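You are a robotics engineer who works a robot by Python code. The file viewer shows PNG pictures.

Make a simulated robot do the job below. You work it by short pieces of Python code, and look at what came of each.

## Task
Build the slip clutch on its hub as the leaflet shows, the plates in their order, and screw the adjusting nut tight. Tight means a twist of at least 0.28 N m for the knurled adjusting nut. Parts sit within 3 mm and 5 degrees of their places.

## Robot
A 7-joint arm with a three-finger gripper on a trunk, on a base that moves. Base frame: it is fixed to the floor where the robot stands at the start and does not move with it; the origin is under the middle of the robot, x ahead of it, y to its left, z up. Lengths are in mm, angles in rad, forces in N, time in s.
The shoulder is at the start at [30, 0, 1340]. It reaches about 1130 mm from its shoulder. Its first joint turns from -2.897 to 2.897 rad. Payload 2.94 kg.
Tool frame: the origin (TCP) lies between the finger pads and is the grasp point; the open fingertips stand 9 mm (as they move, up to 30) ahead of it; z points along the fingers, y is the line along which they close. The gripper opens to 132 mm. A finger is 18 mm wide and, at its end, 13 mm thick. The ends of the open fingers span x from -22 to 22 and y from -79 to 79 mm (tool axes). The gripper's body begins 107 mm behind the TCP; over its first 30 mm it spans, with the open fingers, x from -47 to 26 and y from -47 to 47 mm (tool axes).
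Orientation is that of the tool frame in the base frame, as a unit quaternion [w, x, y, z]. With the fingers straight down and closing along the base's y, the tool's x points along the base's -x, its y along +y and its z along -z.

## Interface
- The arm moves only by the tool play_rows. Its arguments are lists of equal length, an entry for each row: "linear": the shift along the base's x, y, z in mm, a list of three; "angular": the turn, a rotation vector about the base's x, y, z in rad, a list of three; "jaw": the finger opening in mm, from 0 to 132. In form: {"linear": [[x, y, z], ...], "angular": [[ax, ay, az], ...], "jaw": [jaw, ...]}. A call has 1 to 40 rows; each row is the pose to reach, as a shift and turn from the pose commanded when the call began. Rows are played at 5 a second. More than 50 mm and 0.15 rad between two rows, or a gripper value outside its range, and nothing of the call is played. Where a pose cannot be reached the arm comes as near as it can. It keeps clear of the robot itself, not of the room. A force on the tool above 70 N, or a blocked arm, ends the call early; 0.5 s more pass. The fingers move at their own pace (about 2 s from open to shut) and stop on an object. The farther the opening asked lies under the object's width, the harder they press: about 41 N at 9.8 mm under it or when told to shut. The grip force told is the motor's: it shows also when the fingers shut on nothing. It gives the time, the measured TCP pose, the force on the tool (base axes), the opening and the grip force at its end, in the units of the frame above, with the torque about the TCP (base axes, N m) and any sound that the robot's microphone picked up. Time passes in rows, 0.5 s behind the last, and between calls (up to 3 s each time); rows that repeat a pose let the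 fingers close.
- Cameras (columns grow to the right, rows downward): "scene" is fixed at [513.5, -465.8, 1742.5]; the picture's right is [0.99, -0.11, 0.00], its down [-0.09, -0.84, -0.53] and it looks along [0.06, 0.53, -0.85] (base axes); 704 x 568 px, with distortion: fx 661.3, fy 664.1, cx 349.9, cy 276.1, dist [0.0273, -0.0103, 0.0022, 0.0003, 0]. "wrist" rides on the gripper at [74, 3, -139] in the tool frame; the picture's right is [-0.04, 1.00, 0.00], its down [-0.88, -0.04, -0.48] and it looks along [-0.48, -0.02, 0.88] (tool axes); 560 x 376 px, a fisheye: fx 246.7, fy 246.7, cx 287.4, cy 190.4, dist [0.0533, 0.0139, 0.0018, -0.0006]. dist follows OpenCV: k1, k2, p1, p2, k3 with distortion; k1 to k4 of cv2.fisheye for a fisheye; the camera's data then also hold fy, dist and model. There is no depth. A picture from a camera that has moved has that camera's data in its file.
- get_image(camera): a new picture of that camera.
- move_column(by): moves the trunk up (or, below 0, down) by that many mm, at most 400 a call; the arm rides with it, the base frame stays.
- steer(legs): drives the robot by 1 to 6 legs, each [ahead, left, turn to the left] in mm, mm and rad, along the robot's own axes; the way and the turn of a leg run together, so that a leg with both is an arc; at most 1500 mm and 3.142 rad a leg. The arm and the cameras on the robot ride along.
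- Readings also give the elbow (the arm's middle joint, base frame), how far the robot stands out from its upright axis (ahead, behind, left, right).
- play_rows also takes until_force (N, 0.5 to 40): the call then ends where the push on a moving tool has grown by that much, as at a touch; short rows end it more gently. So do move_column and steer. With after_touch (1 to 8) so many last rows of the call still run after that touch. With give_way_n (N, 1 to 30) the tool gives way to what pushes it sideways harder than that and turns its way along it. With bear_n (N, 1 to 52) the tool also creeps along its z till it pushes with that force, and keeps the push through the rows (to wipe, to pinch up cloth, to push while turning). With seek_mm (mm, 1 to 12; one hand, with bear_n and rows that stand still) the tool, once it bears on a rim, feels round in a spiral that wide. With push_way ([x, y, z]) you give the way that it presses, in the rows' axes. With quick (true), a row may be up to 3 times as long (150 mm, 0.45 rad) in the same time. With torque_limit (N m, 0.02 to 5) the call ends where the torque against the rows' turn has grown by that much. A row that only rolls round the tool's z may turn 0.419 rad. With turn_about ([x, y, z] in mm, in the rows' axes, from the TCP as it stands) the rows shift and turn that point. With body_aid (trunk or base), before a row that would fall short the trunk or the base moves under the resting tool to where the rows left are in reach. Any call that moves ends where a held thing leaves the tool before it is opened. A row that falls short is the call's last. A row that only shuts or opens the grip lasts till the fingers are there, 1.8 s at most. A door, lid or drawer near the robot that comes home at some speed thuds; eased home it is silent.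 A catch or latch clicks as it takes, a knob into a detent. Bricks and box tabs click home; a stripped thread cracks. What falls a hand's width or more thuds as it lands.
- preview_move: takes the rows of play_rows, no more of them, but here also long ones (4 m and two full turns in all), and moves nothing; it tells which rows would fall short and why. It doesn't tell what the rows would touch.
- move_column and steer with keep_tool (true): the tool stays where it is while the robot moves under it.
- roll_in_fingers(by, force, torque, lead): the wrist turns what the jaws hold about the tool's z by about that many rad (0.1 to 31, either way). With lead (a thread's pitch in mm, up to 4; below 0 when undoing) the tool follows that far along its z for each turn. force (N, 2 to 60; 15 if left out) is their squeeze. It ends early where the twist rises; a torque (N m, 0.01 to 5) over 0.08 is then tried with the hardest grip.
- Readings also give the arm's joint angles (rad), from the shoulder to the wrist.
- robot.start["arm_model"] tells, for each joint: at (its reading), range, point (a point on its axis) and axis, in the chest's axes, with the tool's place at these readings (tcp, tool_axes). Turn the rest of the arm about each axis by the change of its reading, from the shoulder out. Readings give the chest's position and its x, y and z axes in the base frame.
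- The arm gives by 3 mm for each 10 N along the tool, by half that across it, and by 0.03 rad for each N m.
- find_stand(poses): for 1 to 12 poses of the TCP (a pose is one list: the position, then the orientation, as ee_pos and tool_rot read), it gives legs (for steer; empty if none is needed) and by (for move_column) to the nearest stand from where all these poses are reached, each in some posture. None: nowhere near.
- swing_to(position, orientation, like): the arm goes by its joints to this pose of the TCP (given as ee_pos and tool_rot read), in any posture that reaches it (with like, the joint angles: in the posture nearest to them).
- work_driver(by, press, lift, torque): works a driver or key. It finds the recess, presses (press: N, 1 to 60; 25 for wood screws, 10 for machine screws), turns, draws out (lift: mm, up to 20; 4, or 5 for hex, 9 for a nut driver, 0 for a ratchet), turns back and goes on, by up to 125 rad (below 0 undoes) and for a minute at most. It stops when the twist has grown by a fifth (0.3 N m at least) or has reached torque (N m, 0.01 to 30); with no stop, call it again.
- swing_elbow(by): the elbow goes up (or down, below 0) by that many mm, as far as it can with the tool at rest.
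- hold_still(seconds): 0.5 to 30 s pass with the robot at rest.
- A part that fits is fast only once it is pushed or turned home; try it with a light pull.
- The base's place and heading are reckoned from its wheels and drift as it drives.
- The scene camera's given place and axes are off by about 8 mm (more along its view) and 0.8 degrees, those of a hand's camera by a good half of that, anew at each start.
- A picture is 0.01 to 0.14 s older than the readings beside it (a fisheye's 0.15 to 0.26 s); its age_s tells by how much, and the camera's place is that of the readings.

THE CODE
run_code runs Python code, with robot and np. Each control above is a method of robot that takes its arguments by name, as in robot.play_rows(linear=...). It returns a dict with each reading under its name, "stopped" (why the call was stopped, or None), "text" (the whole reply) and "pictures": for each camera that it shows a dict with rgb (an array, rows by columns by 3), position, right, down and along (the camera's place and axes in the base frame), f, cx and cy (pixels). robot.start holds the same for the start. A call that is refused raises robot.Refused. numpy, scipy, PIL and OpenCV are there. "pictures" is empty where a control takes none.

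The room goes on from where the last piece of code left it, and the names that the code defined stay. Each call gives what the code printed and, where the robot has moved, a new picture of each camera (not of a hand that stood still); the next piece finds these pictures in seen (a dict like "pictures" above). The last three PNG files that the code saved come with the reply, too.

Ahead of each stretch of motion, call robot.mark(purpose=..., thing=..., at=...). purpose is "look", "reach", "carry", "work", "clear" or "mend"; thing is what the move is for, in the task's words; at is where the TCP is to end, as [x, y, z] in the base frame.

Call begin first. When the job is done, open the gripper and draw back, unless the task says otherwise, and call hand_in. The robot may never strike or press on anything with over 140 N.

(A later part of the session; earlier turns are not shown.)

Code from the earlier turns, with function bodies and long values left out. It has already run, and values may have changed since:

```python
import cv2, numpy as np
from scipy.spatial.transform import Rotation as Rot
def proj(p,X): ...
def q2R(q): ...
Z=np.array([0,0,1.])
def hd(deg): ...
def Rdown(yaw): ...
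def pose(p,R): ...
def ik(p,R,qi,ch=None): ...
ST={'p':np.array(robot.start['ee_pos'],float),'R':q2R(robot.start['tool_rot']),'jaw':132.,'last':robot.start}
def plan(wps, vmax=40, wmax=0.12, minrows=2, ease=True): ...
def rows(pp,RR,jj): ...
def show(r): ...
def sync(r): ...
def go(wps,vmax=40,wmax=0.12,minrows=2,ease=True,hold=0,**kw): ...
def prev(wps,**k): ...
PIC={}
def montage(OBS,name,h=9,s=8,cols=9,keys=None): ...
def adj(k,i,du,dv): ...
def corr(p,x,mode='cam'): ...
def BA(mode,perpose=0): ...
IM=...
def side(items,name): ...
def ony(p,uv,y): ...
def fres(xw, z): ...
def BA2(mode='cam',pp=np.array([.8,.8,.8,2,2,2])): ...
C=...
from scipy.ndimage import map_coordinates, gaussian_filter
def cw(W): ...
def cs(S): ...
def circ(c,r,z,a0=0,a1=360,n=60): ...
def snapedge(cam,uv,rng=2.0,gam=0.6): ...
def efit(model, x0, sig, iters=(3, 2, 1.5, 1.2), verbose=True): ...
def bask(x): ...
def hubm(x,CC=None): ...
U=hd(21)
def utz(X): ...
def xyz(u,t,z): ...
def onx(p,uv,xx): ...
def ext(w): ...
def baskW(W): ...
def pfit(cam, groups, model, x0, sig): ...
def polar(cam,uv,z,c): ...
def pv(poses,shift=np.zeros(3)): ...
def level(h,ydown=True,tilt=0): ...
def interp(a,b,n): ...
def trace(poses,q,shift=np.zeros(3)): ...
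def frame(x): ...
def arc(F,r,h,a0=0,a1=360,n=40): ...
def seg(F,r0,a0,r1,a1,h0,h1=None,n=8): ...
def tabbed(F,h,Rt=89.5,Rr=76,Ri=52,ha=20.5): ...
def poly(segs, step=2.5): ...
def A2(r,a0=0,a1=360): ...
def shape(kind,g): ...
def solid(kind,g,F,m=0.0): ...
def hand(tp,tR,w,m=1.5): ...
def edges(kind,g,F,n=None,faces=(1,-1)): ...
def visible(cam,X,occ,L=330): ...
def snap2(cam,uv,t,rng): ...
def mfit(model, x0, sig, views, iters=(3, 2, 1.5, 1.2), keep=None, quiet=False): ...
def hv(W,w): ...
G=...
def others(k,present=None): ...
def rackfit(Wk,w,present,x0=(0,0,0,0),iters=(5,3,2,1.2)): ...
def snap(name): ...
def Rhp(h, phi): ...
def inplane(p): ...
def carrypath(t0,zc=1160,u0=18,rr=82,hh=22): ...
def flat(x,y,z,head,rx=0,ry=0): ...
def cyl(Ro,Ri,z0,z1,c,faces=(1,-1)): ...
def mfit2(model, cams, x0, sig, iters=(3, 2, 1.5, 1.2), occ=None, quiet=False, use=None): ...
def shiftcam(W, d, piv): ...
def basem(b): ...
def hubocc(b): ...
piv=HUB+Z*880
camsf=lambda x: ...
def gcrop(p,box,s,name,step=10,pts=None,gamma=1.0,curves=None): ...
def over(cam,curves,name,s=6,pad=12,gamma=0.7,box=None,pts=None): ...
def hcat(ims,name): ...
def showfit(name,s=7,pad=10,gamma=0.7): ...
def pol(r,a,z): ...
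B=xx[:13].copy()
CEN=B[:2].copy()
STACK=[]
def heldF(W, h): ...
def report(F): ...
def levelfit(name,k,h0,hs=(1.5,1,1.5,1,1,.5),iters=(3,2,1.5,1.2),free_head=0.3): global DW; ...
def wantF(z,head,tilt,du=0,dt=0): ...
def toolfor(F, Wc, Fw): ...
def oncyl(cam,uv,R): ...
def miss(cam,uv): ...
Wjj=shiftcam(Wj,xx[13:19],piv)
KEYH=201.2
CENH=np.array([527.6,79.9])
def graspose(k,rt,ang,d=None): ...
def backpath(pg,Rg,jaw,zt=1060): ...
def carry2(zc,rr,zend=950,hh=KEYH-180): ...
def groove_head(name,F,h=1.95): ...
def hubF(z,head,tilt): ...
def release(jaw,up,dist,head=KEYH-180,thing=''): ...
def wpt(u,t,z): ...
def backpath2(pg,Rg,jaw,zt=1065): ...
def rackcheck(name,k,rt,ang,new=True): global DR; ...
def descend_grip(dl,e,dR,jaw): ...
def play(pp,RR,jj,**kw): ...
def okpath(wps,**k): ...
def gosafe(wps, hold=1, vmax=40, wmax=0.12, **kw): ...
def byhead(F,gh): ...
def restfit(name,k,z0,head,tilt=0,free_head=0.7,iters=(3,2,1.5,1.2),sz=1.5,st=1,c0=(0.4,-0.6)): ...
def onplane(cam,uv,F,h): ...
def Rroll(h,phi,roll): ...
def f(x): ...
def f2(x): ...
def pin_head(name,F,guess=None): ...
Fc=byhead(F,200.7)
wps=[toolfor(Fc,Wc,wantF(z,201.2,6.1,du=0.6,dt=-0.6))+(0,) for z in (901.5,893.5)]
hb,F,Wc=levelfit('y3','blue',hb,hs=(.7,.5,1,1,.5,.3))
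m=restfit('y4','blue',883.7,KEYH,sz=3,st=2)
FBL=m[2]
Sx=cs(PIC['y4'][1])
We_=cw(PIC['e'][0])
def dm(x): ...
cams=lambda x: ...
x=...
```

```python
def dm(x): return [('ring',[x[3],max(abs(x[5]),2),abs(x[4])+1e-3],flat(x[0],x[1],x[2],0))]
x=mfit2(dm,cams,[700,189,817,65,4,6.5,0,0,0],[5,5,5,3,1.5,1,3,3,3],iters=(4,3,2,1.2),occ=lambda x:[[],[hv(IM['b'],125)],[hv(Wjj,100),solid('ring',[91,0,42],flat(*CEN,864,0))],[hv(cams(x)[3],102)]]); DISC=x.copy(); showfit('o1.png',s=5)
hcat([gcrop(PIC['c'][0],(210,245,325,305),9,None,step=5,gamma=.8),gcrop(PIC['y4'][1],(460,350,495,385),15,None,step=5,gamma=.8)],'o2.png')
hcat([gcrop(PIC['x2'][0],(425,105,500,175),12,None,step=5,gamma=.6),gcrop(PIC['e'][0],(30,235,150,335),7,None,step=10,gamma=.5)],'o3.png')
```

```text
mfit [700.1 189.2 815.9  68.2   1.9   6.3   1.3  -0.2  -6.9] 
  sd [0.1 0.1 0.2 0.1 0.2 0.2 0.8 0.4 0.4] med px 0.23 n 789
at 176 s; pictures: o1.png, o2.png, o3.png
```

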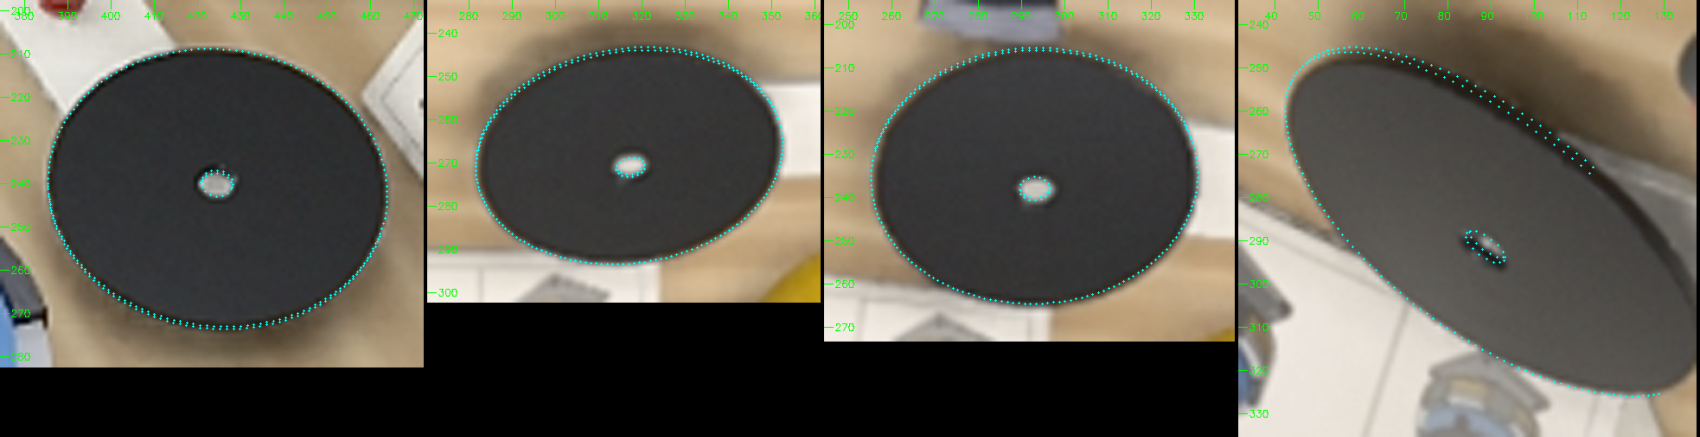

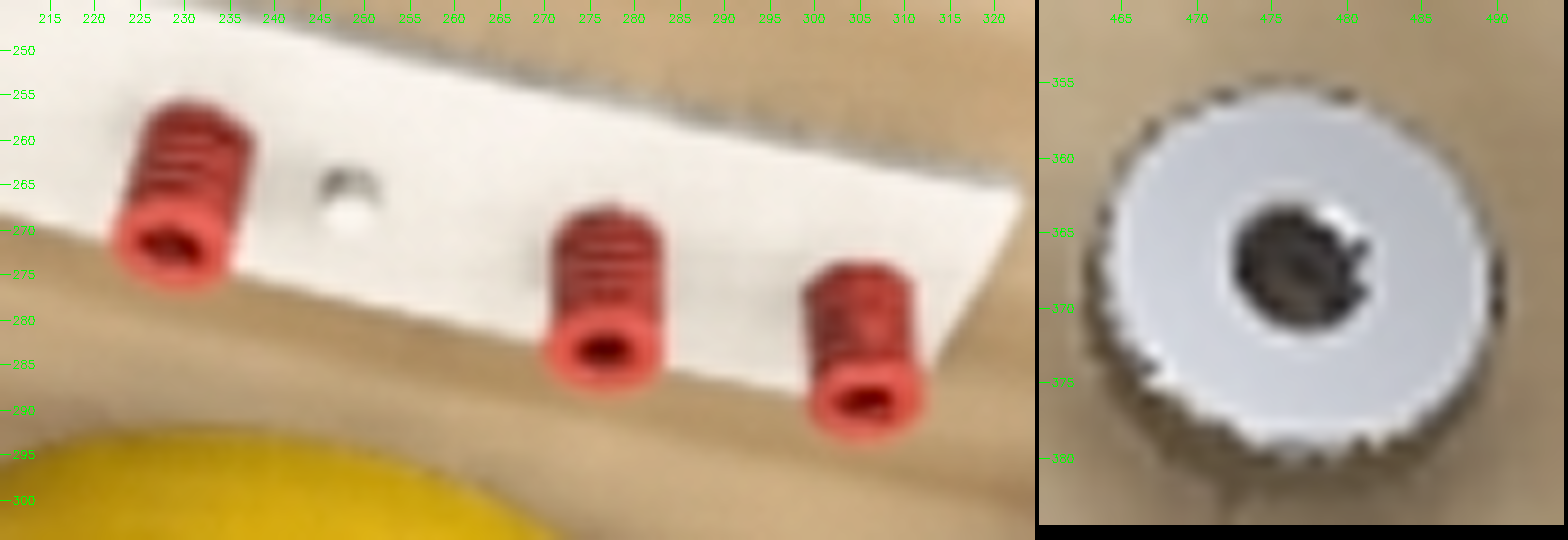

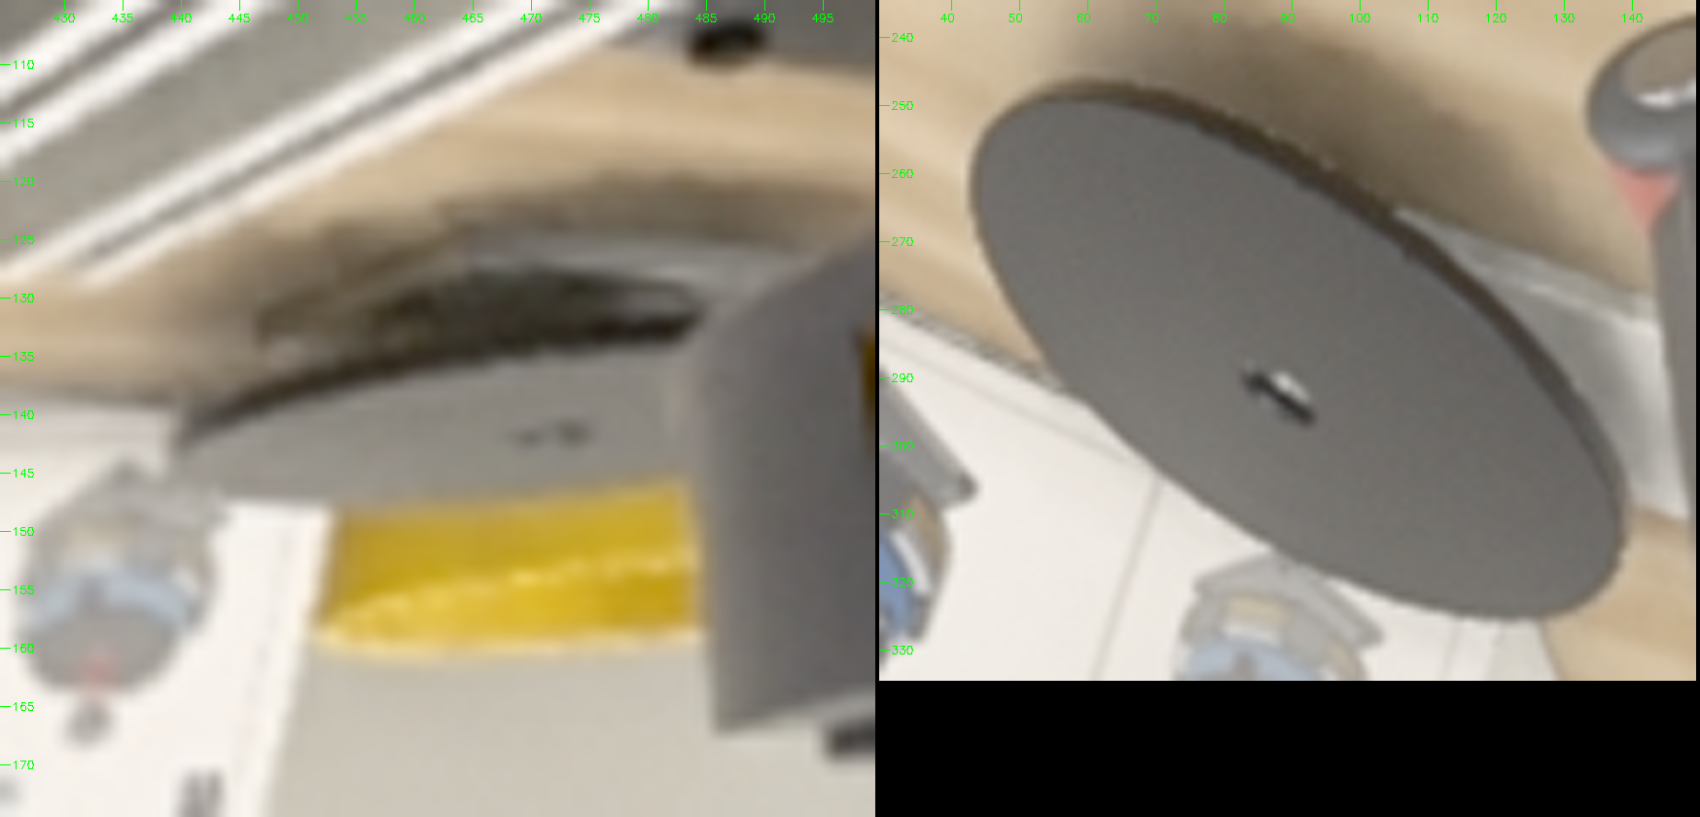

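```python
def sm(x,n=3): return [('ring',[x[7],x[8],x[9]],flat(x[2*i],x[2*i+1],x[6]-x[9]/2,0)) for i in range(n)]
cams=lambda x:[Sx,C['c']]
SP=mfit2(sm,cams,[653.4,304.1,628.7,371.4,612.6,413.4,823,9.3,4.5,25],[2,2,2,2,2,2,2,1,1,2],iters=(2,1.5,1.2)); showfit('o1.png',s=8)
ST['R']=q2R(ST['last']['tool_rot']); ST['p']=np.array(ST['last']['ee_pos'])
pg=np.r_[SP[:2]+[3,-1],885]
wp=[(xyz(-128,5,955),Rhp(15,10),20)]
for u,t,z,phi in ((-75,45,1005,32),(0,90,1015,56),(90,130,990,77)):
    p=xyz(u,t,z); wp.append((p,Rhp(inplane(p),phi),28))
wp+=[(xyz(180,160,925),Rdown(110),32),(pg,Rdown(111),32)]
robot.mark(purpose='reach',thing='first spring',at=[float(pg[0]),float(pg[1]),839])
r=gosafe(wp)
W,S=snap('z1'); gcrop(W,(220,90,360,230),8,'o2.png',gamma=.8)
```

```text
mfit [653.5 303.9 629.1 371.4 612.7 413.6 823.    9.8   4.3  23.1] 
  sd [0.2 0.2 0.2 0.2 0.2 0.2 0.2 0.1 0.1 0.3] med px 0.17 n 245
path ok 0 1
t 180.3 pos [659.0, 307.6, 885.5] F [0.3, -0.1, 0.8] T [0.02, 0.02, -0.02] w 35.1 g 0.3 stop None
   q [-0.312, 1.237, 0.103, 1.021, 0.0, 0.773, -1.628] cmd-meas [-2.5 -4.7 -0.5] [-0.06 -0.09 -0.35]
   > joints allow a turn about the tool's z of: [4.538, -1.396]
at 180 s; pictures: scene, wrist, o1.png, o2.png
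```

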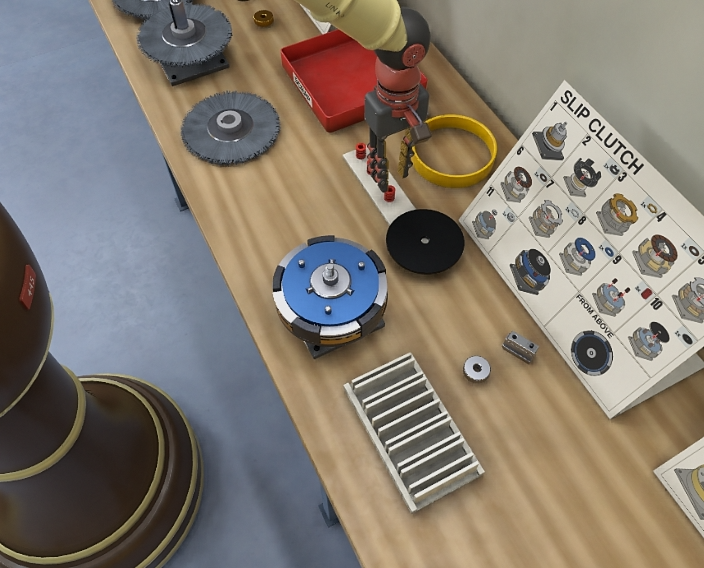

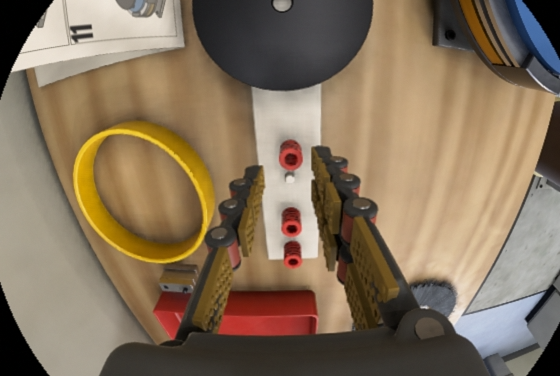

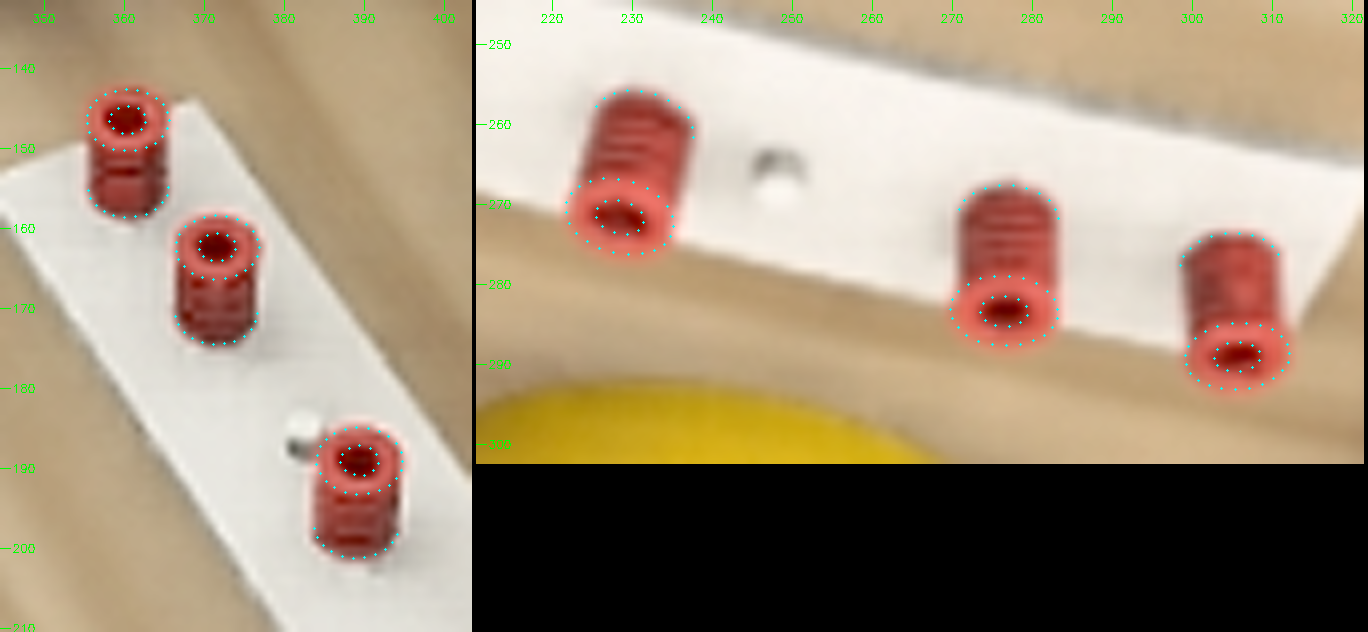

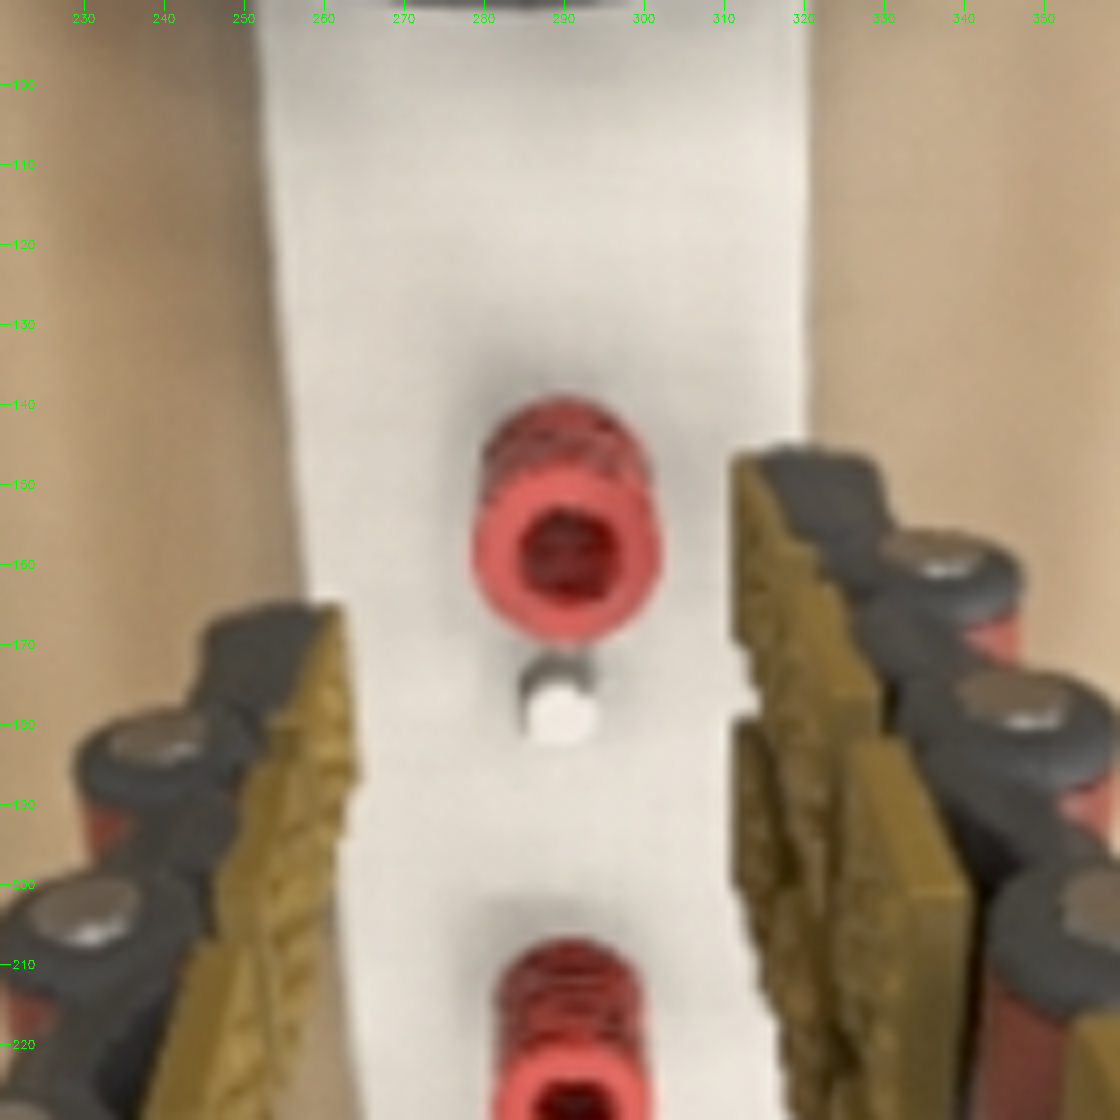

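```python
SPR=[9.8,4.8,23.5]; SPXY=[SP[0:2],SP[2:4],SP[4:6]]; SPZ=823.0
def springreg(name,idx,d0=(-3,0,-2)):
    W=cw(PIC[name][0]); w=W['w']; cams=lambda x:[shiftcam(W,np.r_[x[:3],0,0,0],piv)]
    parts=[('ring',SPR,flat(*SPXY[i],SPZ-SPR[2]/2,0)) for i in idx]+[('ring',[67.8,6.5,4],flat(DISC[0],DISC[1],816,0))]
    # start from the red blob of the target spring's top
    best=None
    for dx in (-4,0,4):
      for dy in (-4,0,4):
        x=mfit2(lambda x:parts,cams,np.array(d0)+[dx,dy,0],[4,4,3],iters=(3,2,1.2),occ=lambda x:[[hv(cams(x)[0],w)]],quiet=True)
        c,X=mfit.vis[0]; uv=proj(c,X); g=cv2.GaussianBlur(W['rgb'].astype(np.float32),(0,0),.6); gm=np.sqrt((cv2.Sobel(g,cv2.CV_32F,1,0)**2+cv2.Sobel(g,cv2.CV_32F,0,1)**2).sum(2)); sc=map_coordinates(gm,[uv[:,1],uv[:,0]],order=1).mean()
        if best is None or sc>best[0]: best=(sc,x,mfit.vis)
    x=best[1]; mfit.vis=best[2]
    xs=mfit2(lambda y:[('ring',SPR,flat(y[0],y[1],SPZ-SPR[2]/2,0))],lambda y:cams(x),SPXY[idx[0]],[2,2],iters=(1.5,1.2),occ=lambda y:[[hv(cams(x)[0],w)]],quiet=True); mfit.vis=best[2]
    Wc=cams(x)[0]; dl=np.r_[xs,SPZ]-Wc['tp']; print('shift',x.round(1),'spring',(xs-SPXY[idx[0]]).round(1),'top from tool',dl.round(1)); return dl
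dl=springreg('z1',[0,1,2]); showfit('o1.png',s=4)
```

```text
shift [-1.   0.3 -3.6] spring [ 0.1 -0.2] top from tool [ -1.8  -2.9 -58.6]
at 180 s; pictures: o1.png
```

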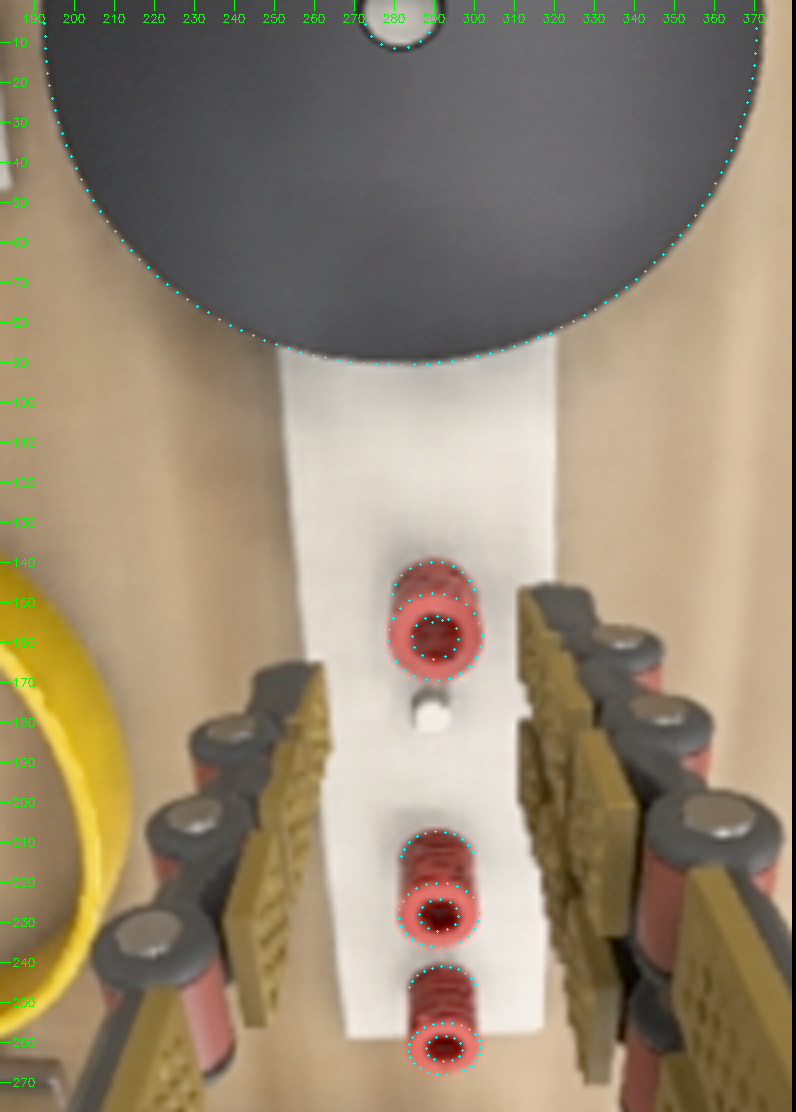

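```python
def grab_spring(dl):
    p=ST['p']+np.r_[dl[:2],0]+0.3*U
    r=go([(p-Z*12,None,32),(p+Z*(dl[2]+16.5),None,32)],vmax=12,until_force=6)
    assert not r['stopped']
    return play([ST['p']]*2,[ST['R']]*2,[13]*2)
r=grab_spring(dl)
W,S=snap('z2'); gcrop(W,(240,120,340,230),9,'o1.png',gamma=.8)
```

```text
t 183.3 pos [656.2, 302.0, 844.3] F [0.1, 0.2, -0.7] T [0.0, 0.0, 0.03] w 32.0 g 0.1 stop None
   q [-0.305, 1.307, 0.11, 0.969, 0.0, 0.749, -1.634] cmd-meas [-1.2 -1.9 -1.4] [ 0.    0.   -0.35]
   > joints allow a turn about the tool's z of: [4.538, -1.396]
t 184.4 pos [656.6, 302.2, 843.8] F [-0.2, -0.1, -0.1] T [0.01, 0.01, 0.03] w 19.4 g 22.2 stop None
   q [-0.305, 1.311, 0.108, 0.965, -0.002, 0.752, -1.632] cmd-meas [-1.6 -2.1 -0.9] [ 0.09 -0.06 -0.35]
   > mean force: [-0.03, 0.13, 0.19]
   > joints allow a turn about the tool's z of: [4.538, -1.396]
at 184 s; pictures: scene, wrist, o1.png
```

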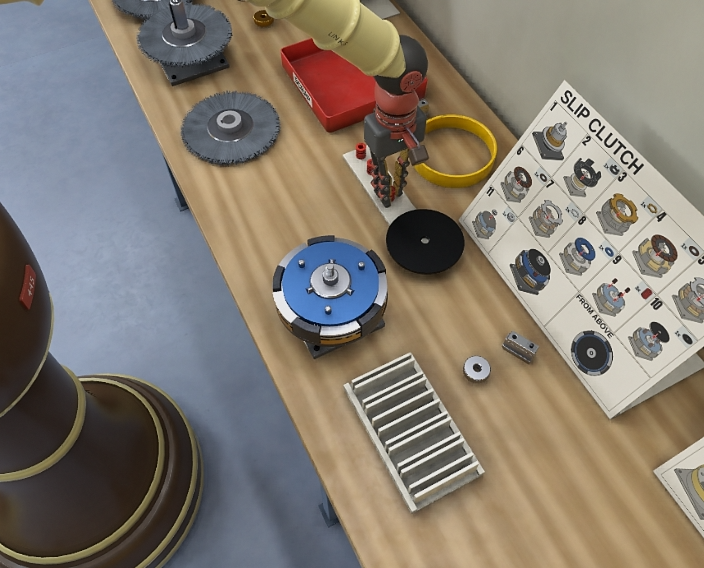

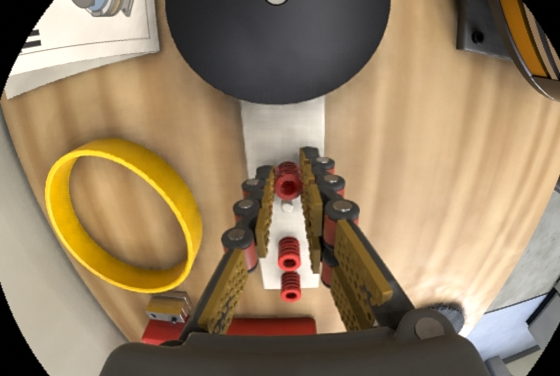

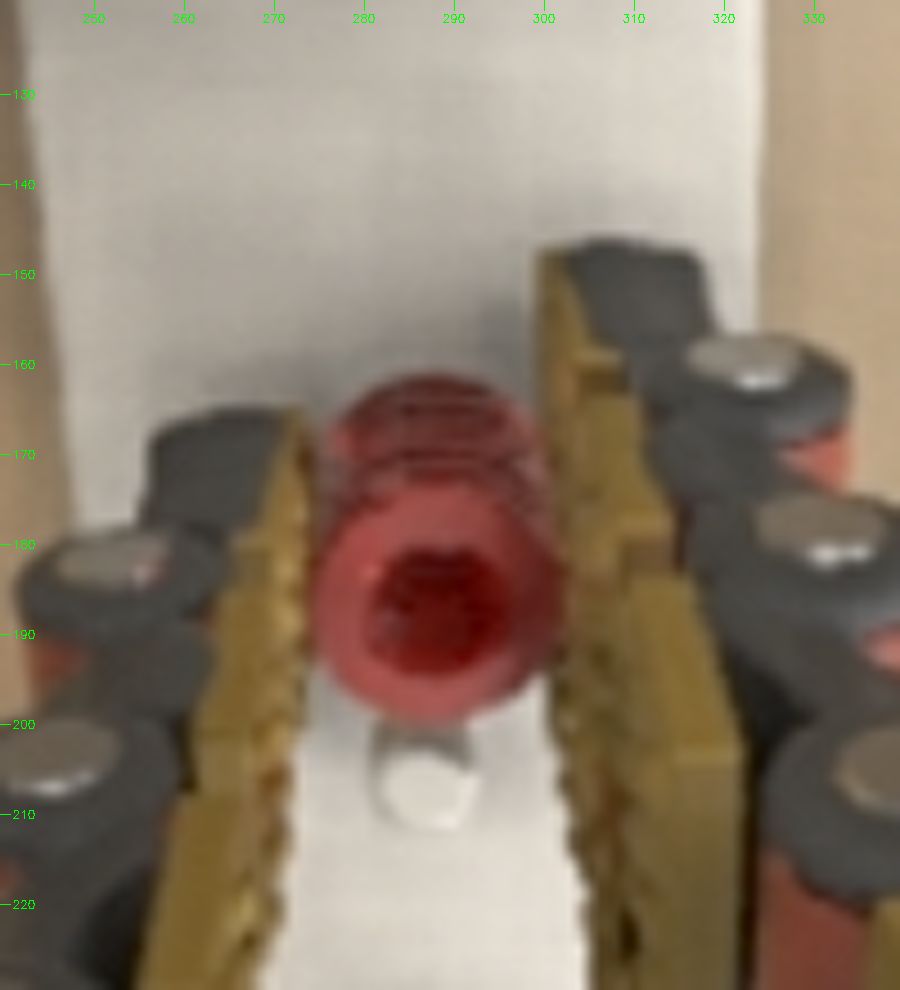

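```python
def pinxy(a): return (FBL[0]+54.0*hd(a))[:2]
def inhand(name):
    W=cw(PIC[name][0]); F=lambda x:(W['tp']+W['tR']@np.r_[x[:2],x[2]+SPR[2]/2],W['tR']@Rot.from_rotvec([0,np.radians(x[3]),0]).as_matrix())
    x=mfit2(lambda x:[('ring',SPR,F(x))],lambda x:[W],[0,0.3,16.5,0],[2,1,.8,1],iters=(3,2,1.2),occ=lambda x:[[hand(W['tp'],W['tR'],W['w']+2,m=0)]],quiet=True); print('in hand',x.round(1)); return x
ih=inhand('z2')
def over_pin(a,z): return np.r_[pinxy(a)+[3,-1],z]
robot.mark(purpose='carry',thing='first spring',at=[float(v) for v in over_pin(261.4,930)])
p=ST['p'].copy(); tg=over_pin(261.4,958)
r=gosafe([(p+Z*25,None,13),(p+Z*120+(tg-p)*[.15,.15,0],None,13),(tg+(p-tg)*[.22,.22,0]+Z*35,None,13),(tg,None,13)],vmax=38)
W,S=snap('z3'); gcrop(W,(200,90,380,260),7,'o1.png',gamma=.8)
```

```text
in hand [ 0.5  0.1 16.6  0.2]
path ok 0 1
t 187.6 pos [524.1, 28.6, 959.1] F [0.1, 0.2, 0.6] T [0.01, 0.0, -0.02] w 19.4 g 22.2 stop None
   q [0.073, 0.726, 0.339, 1.599, -0.002, 0.475, -2.011] cmd-meas [-1.4 -2.4 -1.1] [ 0.09 -0.06 -0.35]
   > joints allow a turn about the tool's z of: [4.887, -0.873]
at 188 s; pictures: scene, wrist, o1.png
```

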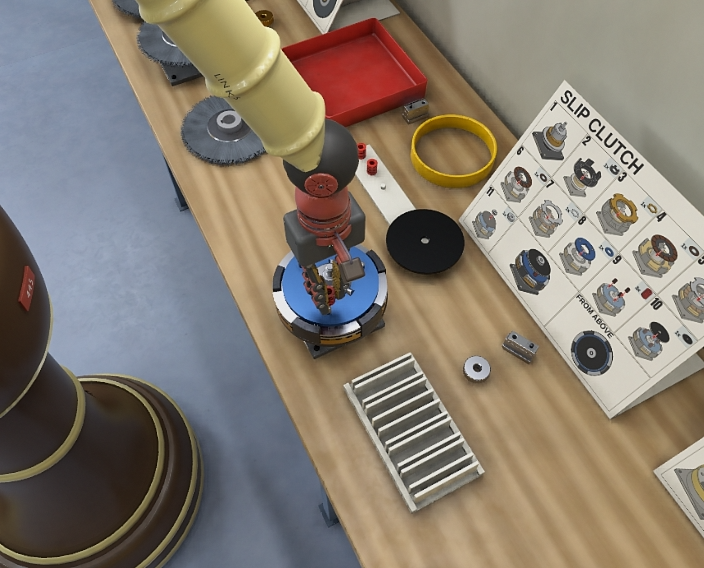

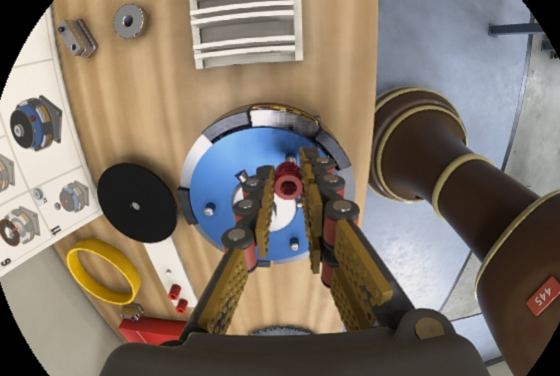

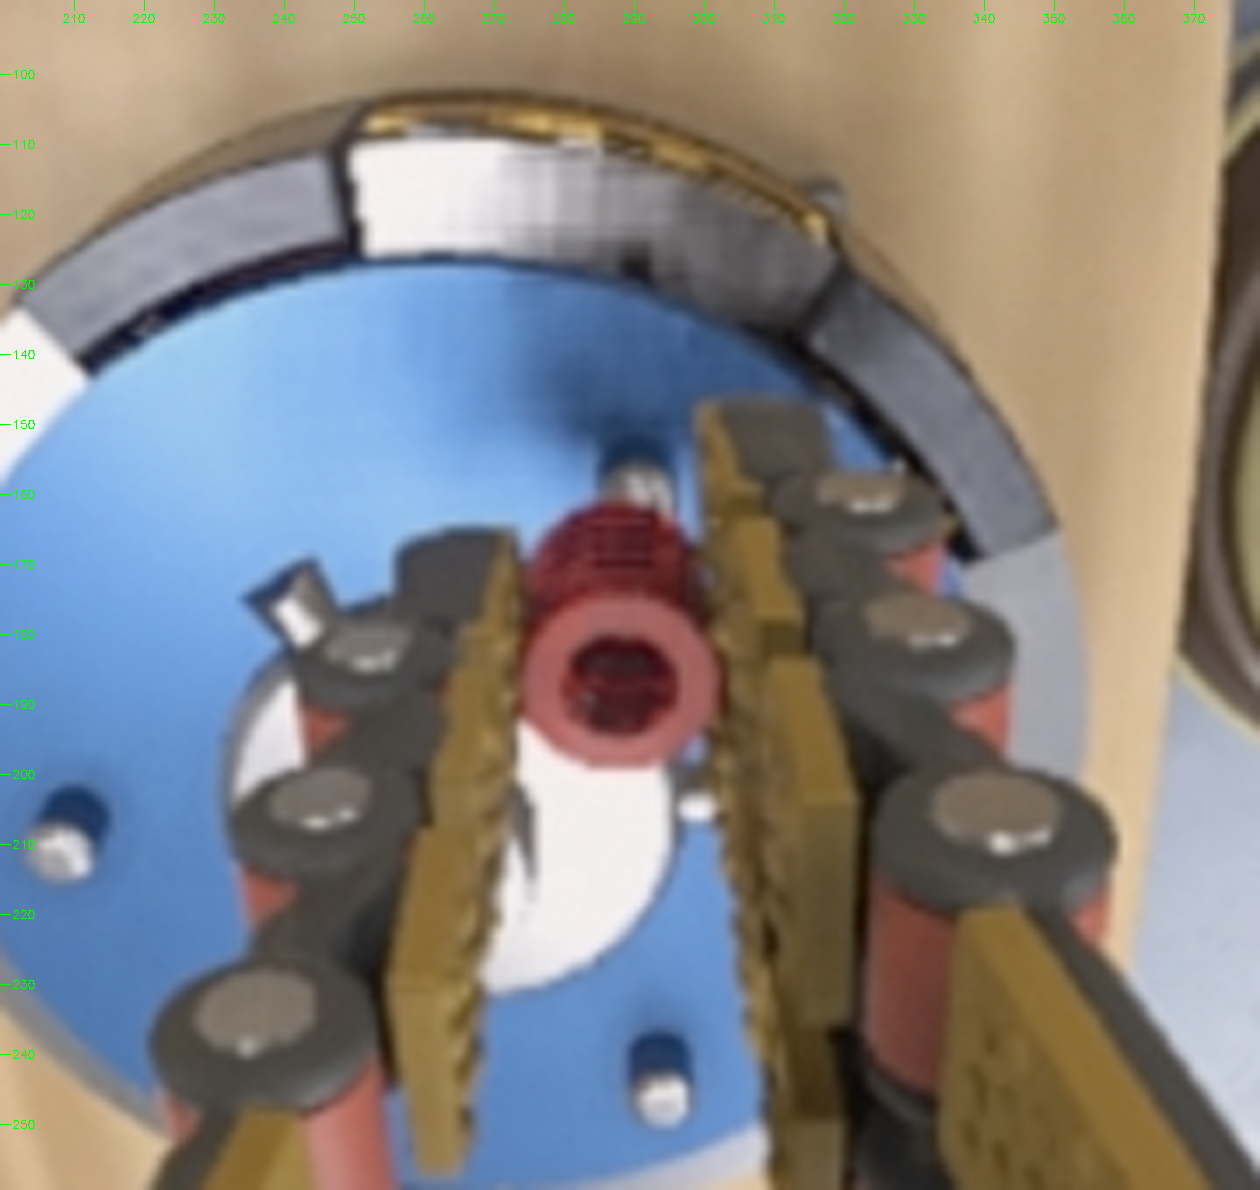

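```python
PLACED=[]
def topreg(name,d0=(-3,1,-2),show_=True,extra=()):
    W=cw(PIC[name][0]); w=W['w']; cams=lambda x:[shiftcam(W,np.r_[x[:3],0,0,x[3]],piv)]
    def model(x):
        c=FBL[0]
        return [('lugs',[B[3],B[4],B[5],B[7]-B[6]],flat(*CEN,(B[7]+B[6])/2,B[2]),(1,)),('key',G['blue'][1],flat(c[0],c[1],883.9,201.4),(1,)),cyl(29.7,0,870,894.3,CENH,(1,))]+[cyl(x[5],0,888,897.6,c[:2]+x[4]*hd(a+x[6])[:2]) for a in (261.4,141.4,21.4) if a not in PLACED]
    def occ(x):
        c=cams(x)[0]
        return [[hv(c,w),solid('ring',[10.8,0,26],(c['tp']+c['tR']@[0,0,28.3],c['tR'])),solid(*cyl(12,0,890,909,CENH)[:3]),solid(*cyl(5.5,0,890,931,CENH)[:3])]+[solid(*cyl(10.5,0,888,913,pinxy(a))[:3]) for a in PLACED]]
    x=mfit2(model,cams,np.r_[d0,0,54,4,0],[4,4,3,.4,.5,.3,.5],iters=(4,3,2,1.2),occ=occ)
    if show_: showfit('o1.png',s=6)
    return x,cams(x)[0]
def pin_offset(name,a,d0=(-3,1,-2)):
    x,Wc=topreg(name,d0); ih=inhand(name); bot=Wc['tp']+Wc['tR']@np.r_[ih[:2],ih[2]+SPR[2]]
    pin=FBL[0][:2]+x[4]*hd(a+x[6])[:2]; dl=np.r_[pin,888]-bot; print('seat from spring foot',dl.round(1)); return dl
dl=pin_offset('z3',261.4)
```

```text
mfit [-2.1  0.2 -3.3 -0.1 54.1  4.5 -0. ] 
  sd [0.1 0.1 0.2 0.1 0.2 0.1 0.2] med px 0.18 n 230
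in hand [ 0.7  0.1 16.6  0.1]
seat from spring foot [ -2.6  -0.1 -28.8]
at 188 s; pictures: o1.png
```

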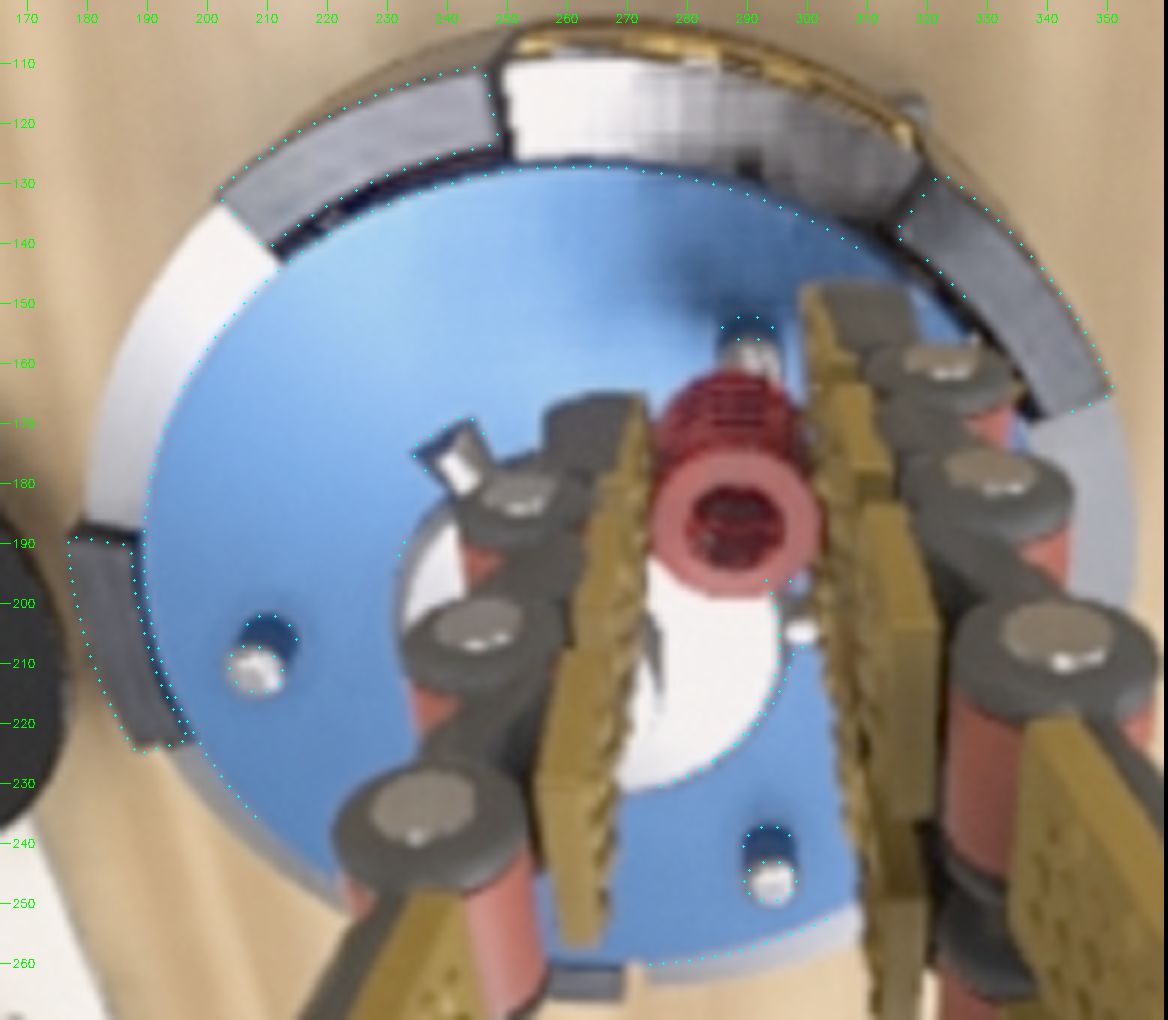

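```python
print(ST, dl)
W,S=PIC['z3']
from PIL import Image
Image.fromarray(W['rgb']).resize((1120,752),Image.LANCZOS).save('a.png')
Image.fromarray(S['rgb']).resize((1408,1136),Image.LANCZOS).save('b.png')
```

```text
{'p': array([522.726,  26.193, 958.   ]), 'R': array([[ 0.358, -0.934,  0.   ],
       [-0.934, -0.358, -0.   ],
       [ 0.   ,  0.   , -1.   ]]), 'jaw': 13.0, 'last': {'stopped': None, 'text': "clock: 187.6\nee_pos: [524.1, 28.6, 959.1]\ntool_rot: [0.001, 0.826, -0.564, 0.0]\ncontact_force: [0.1, 0.2, 0.6]\nwrist_torque: [0.01, 0.0, -0.02]\ngripper_width: 19.4\ngrip_force: 22.2\njoint angles: [0.073, 0.726, 0.339, 1.599, -0.002, 0.475, -2.011]\nelbow: [291.1, 44.2, 1576.8]\njoints allow a turn about the tool's z of: [4.887, -0.873]\ntrunk travel left (down, up): [-404.0, 136.0]\nrobot x, y, heading: [-98.4, 67.4, 0.001]\nstands out: [681.0, 294.0, 278.0, 270.0]\nchest position: [-94.4, 70.7, 1338.6]\nchest axes: [[1.0, 0.0023, -0.0058], [-0.0023, 1.0, -0.0007], [0.0058, 0.0007, 1.0]]", 'clock': 187.6, 'ee_pos': [524.1, 28.6, 959.1], 'tool_rot': [0.001, 0.826, -0.564, 0.0], 'contact_force': [0.1, 0.2, 0.6], 'wrist_torque': [0.01, 0.0, -0.02], 'gripper_width': 19.4, 'grip_force': 22.2, 'joint angles': [0.073, 0.726, 0.339, 1.599, -0.002, 0.475, -2.011], 'elbow': [291.1, 44.2, 1576.8], "joints allow a turn about the tool's z of": [4.887, -0.873], 'trunk travel left (down, up)': [-404.0, 136.0], 'robot x, y, heading': [-98.4, 67.4, 0.001], 'stands out': [681.0, 294.0, 278.0, 270.0], 'chest position': [-94.4, 70.7, 1338.6], 'chest axes': [[1.0, 0.0023, -0.0058], [-0.0023, 1.0, -0.0007], [0.0058, 0.0007, 1.0]], 'pictures': {}}} [ -2.648  -0.116 -28.764]
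at 188 s; pictures: a.png, b.png
```

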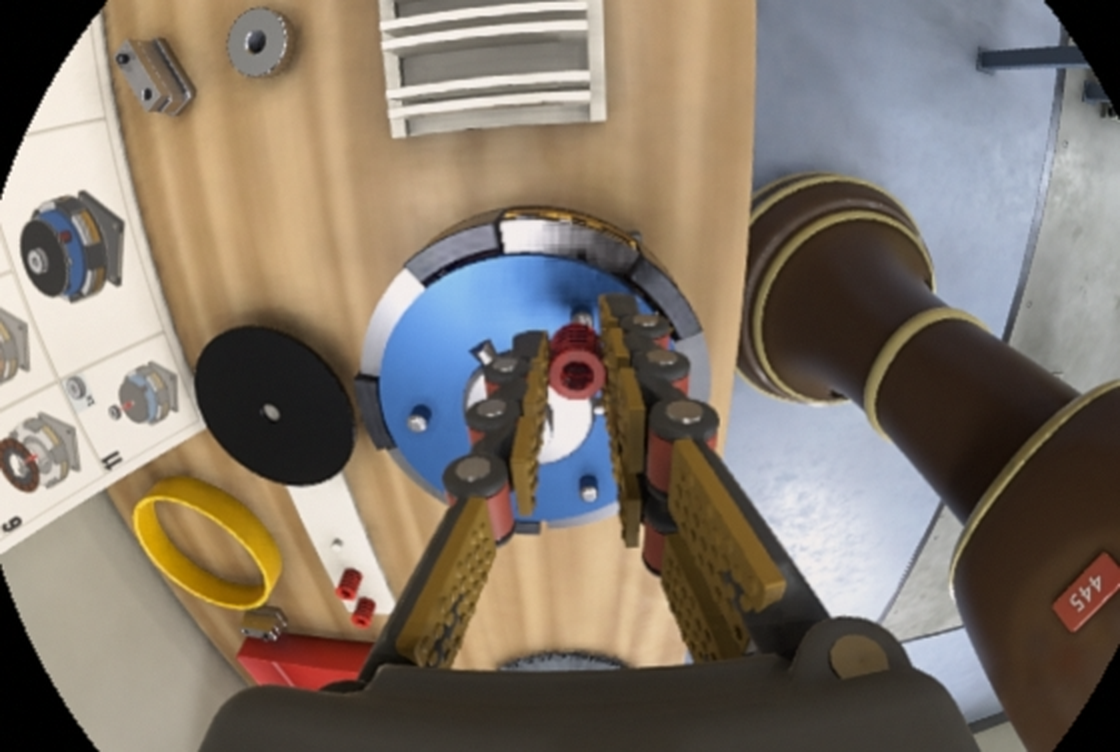

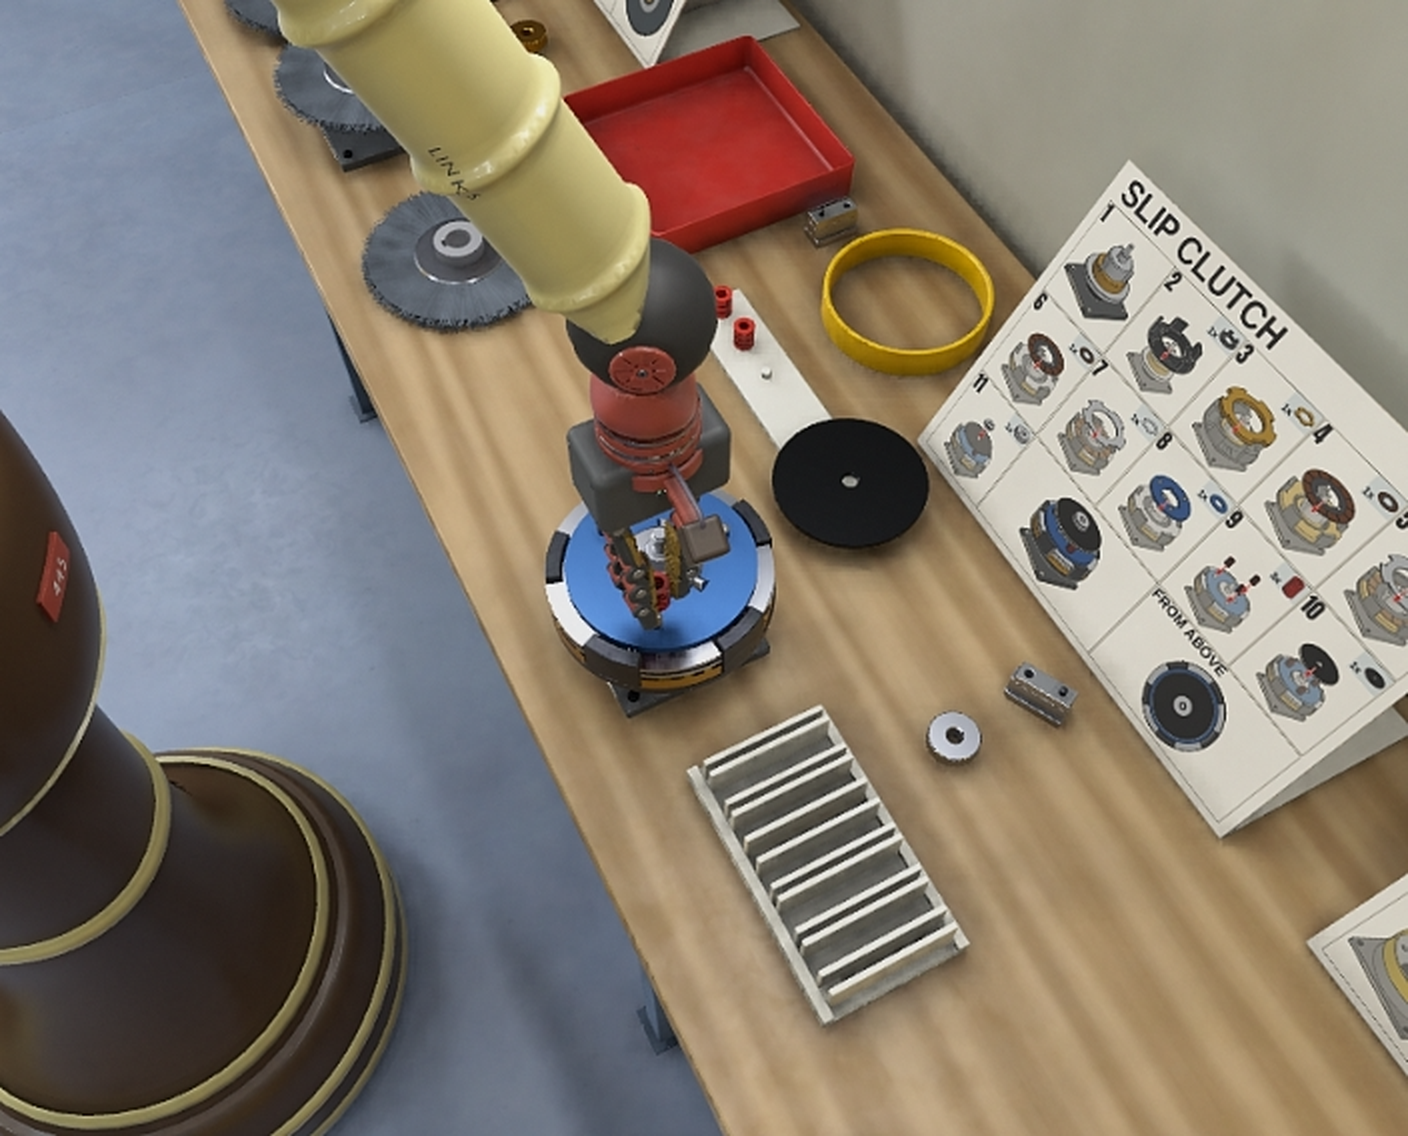

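```python
tg=ST['p']+np.r_[dl[:2],0]-Z*14.5
robot.mark(purpose='carry',thing='first red spring',at=(tg-Z*14).round().tolist())
r=go([(tg,None,13)],vmax=10,hold=1)
snap('z4'); dl=pin_offset('z4',261.4)
W,S=PIC['z4']
gcrop(W['rgb'],(230,120,350,230),8,'a.png')
gcrop(S['rgb'],(280,250,390,350),9,'b.png')
```

```text
t 189.3 pos [520.4, 27.9, 944.5] F [0.3, 0.2, -0.6] T [0.02, 0.02, 0.0] w 19.4 g 22.0 stop None
   q [0.075, 0.747, 0.349, 1.59, -0.002, 0.449, -2.011] cmd-meas [-0.3 -1.8 -1. ] [ 0.09 -0.06 -0.19]
   > joints allow a turn about the tool's z of: [4.887, -0.873]
mfit [-2.  -0.6 -3.1 -0.2 54.   4.6 -0.1] 
  sd [0.1 0.1 0.2 0.1 0.2 0.1 0.2] med px 0.2 n 243
in hand [ 0.5  0.1 16.8 -0.3]
seat from spring foot [  1.    0.5 -12.9]
at 189 s; pictures: scene, wrist, o1.png, a.png, b.png
```

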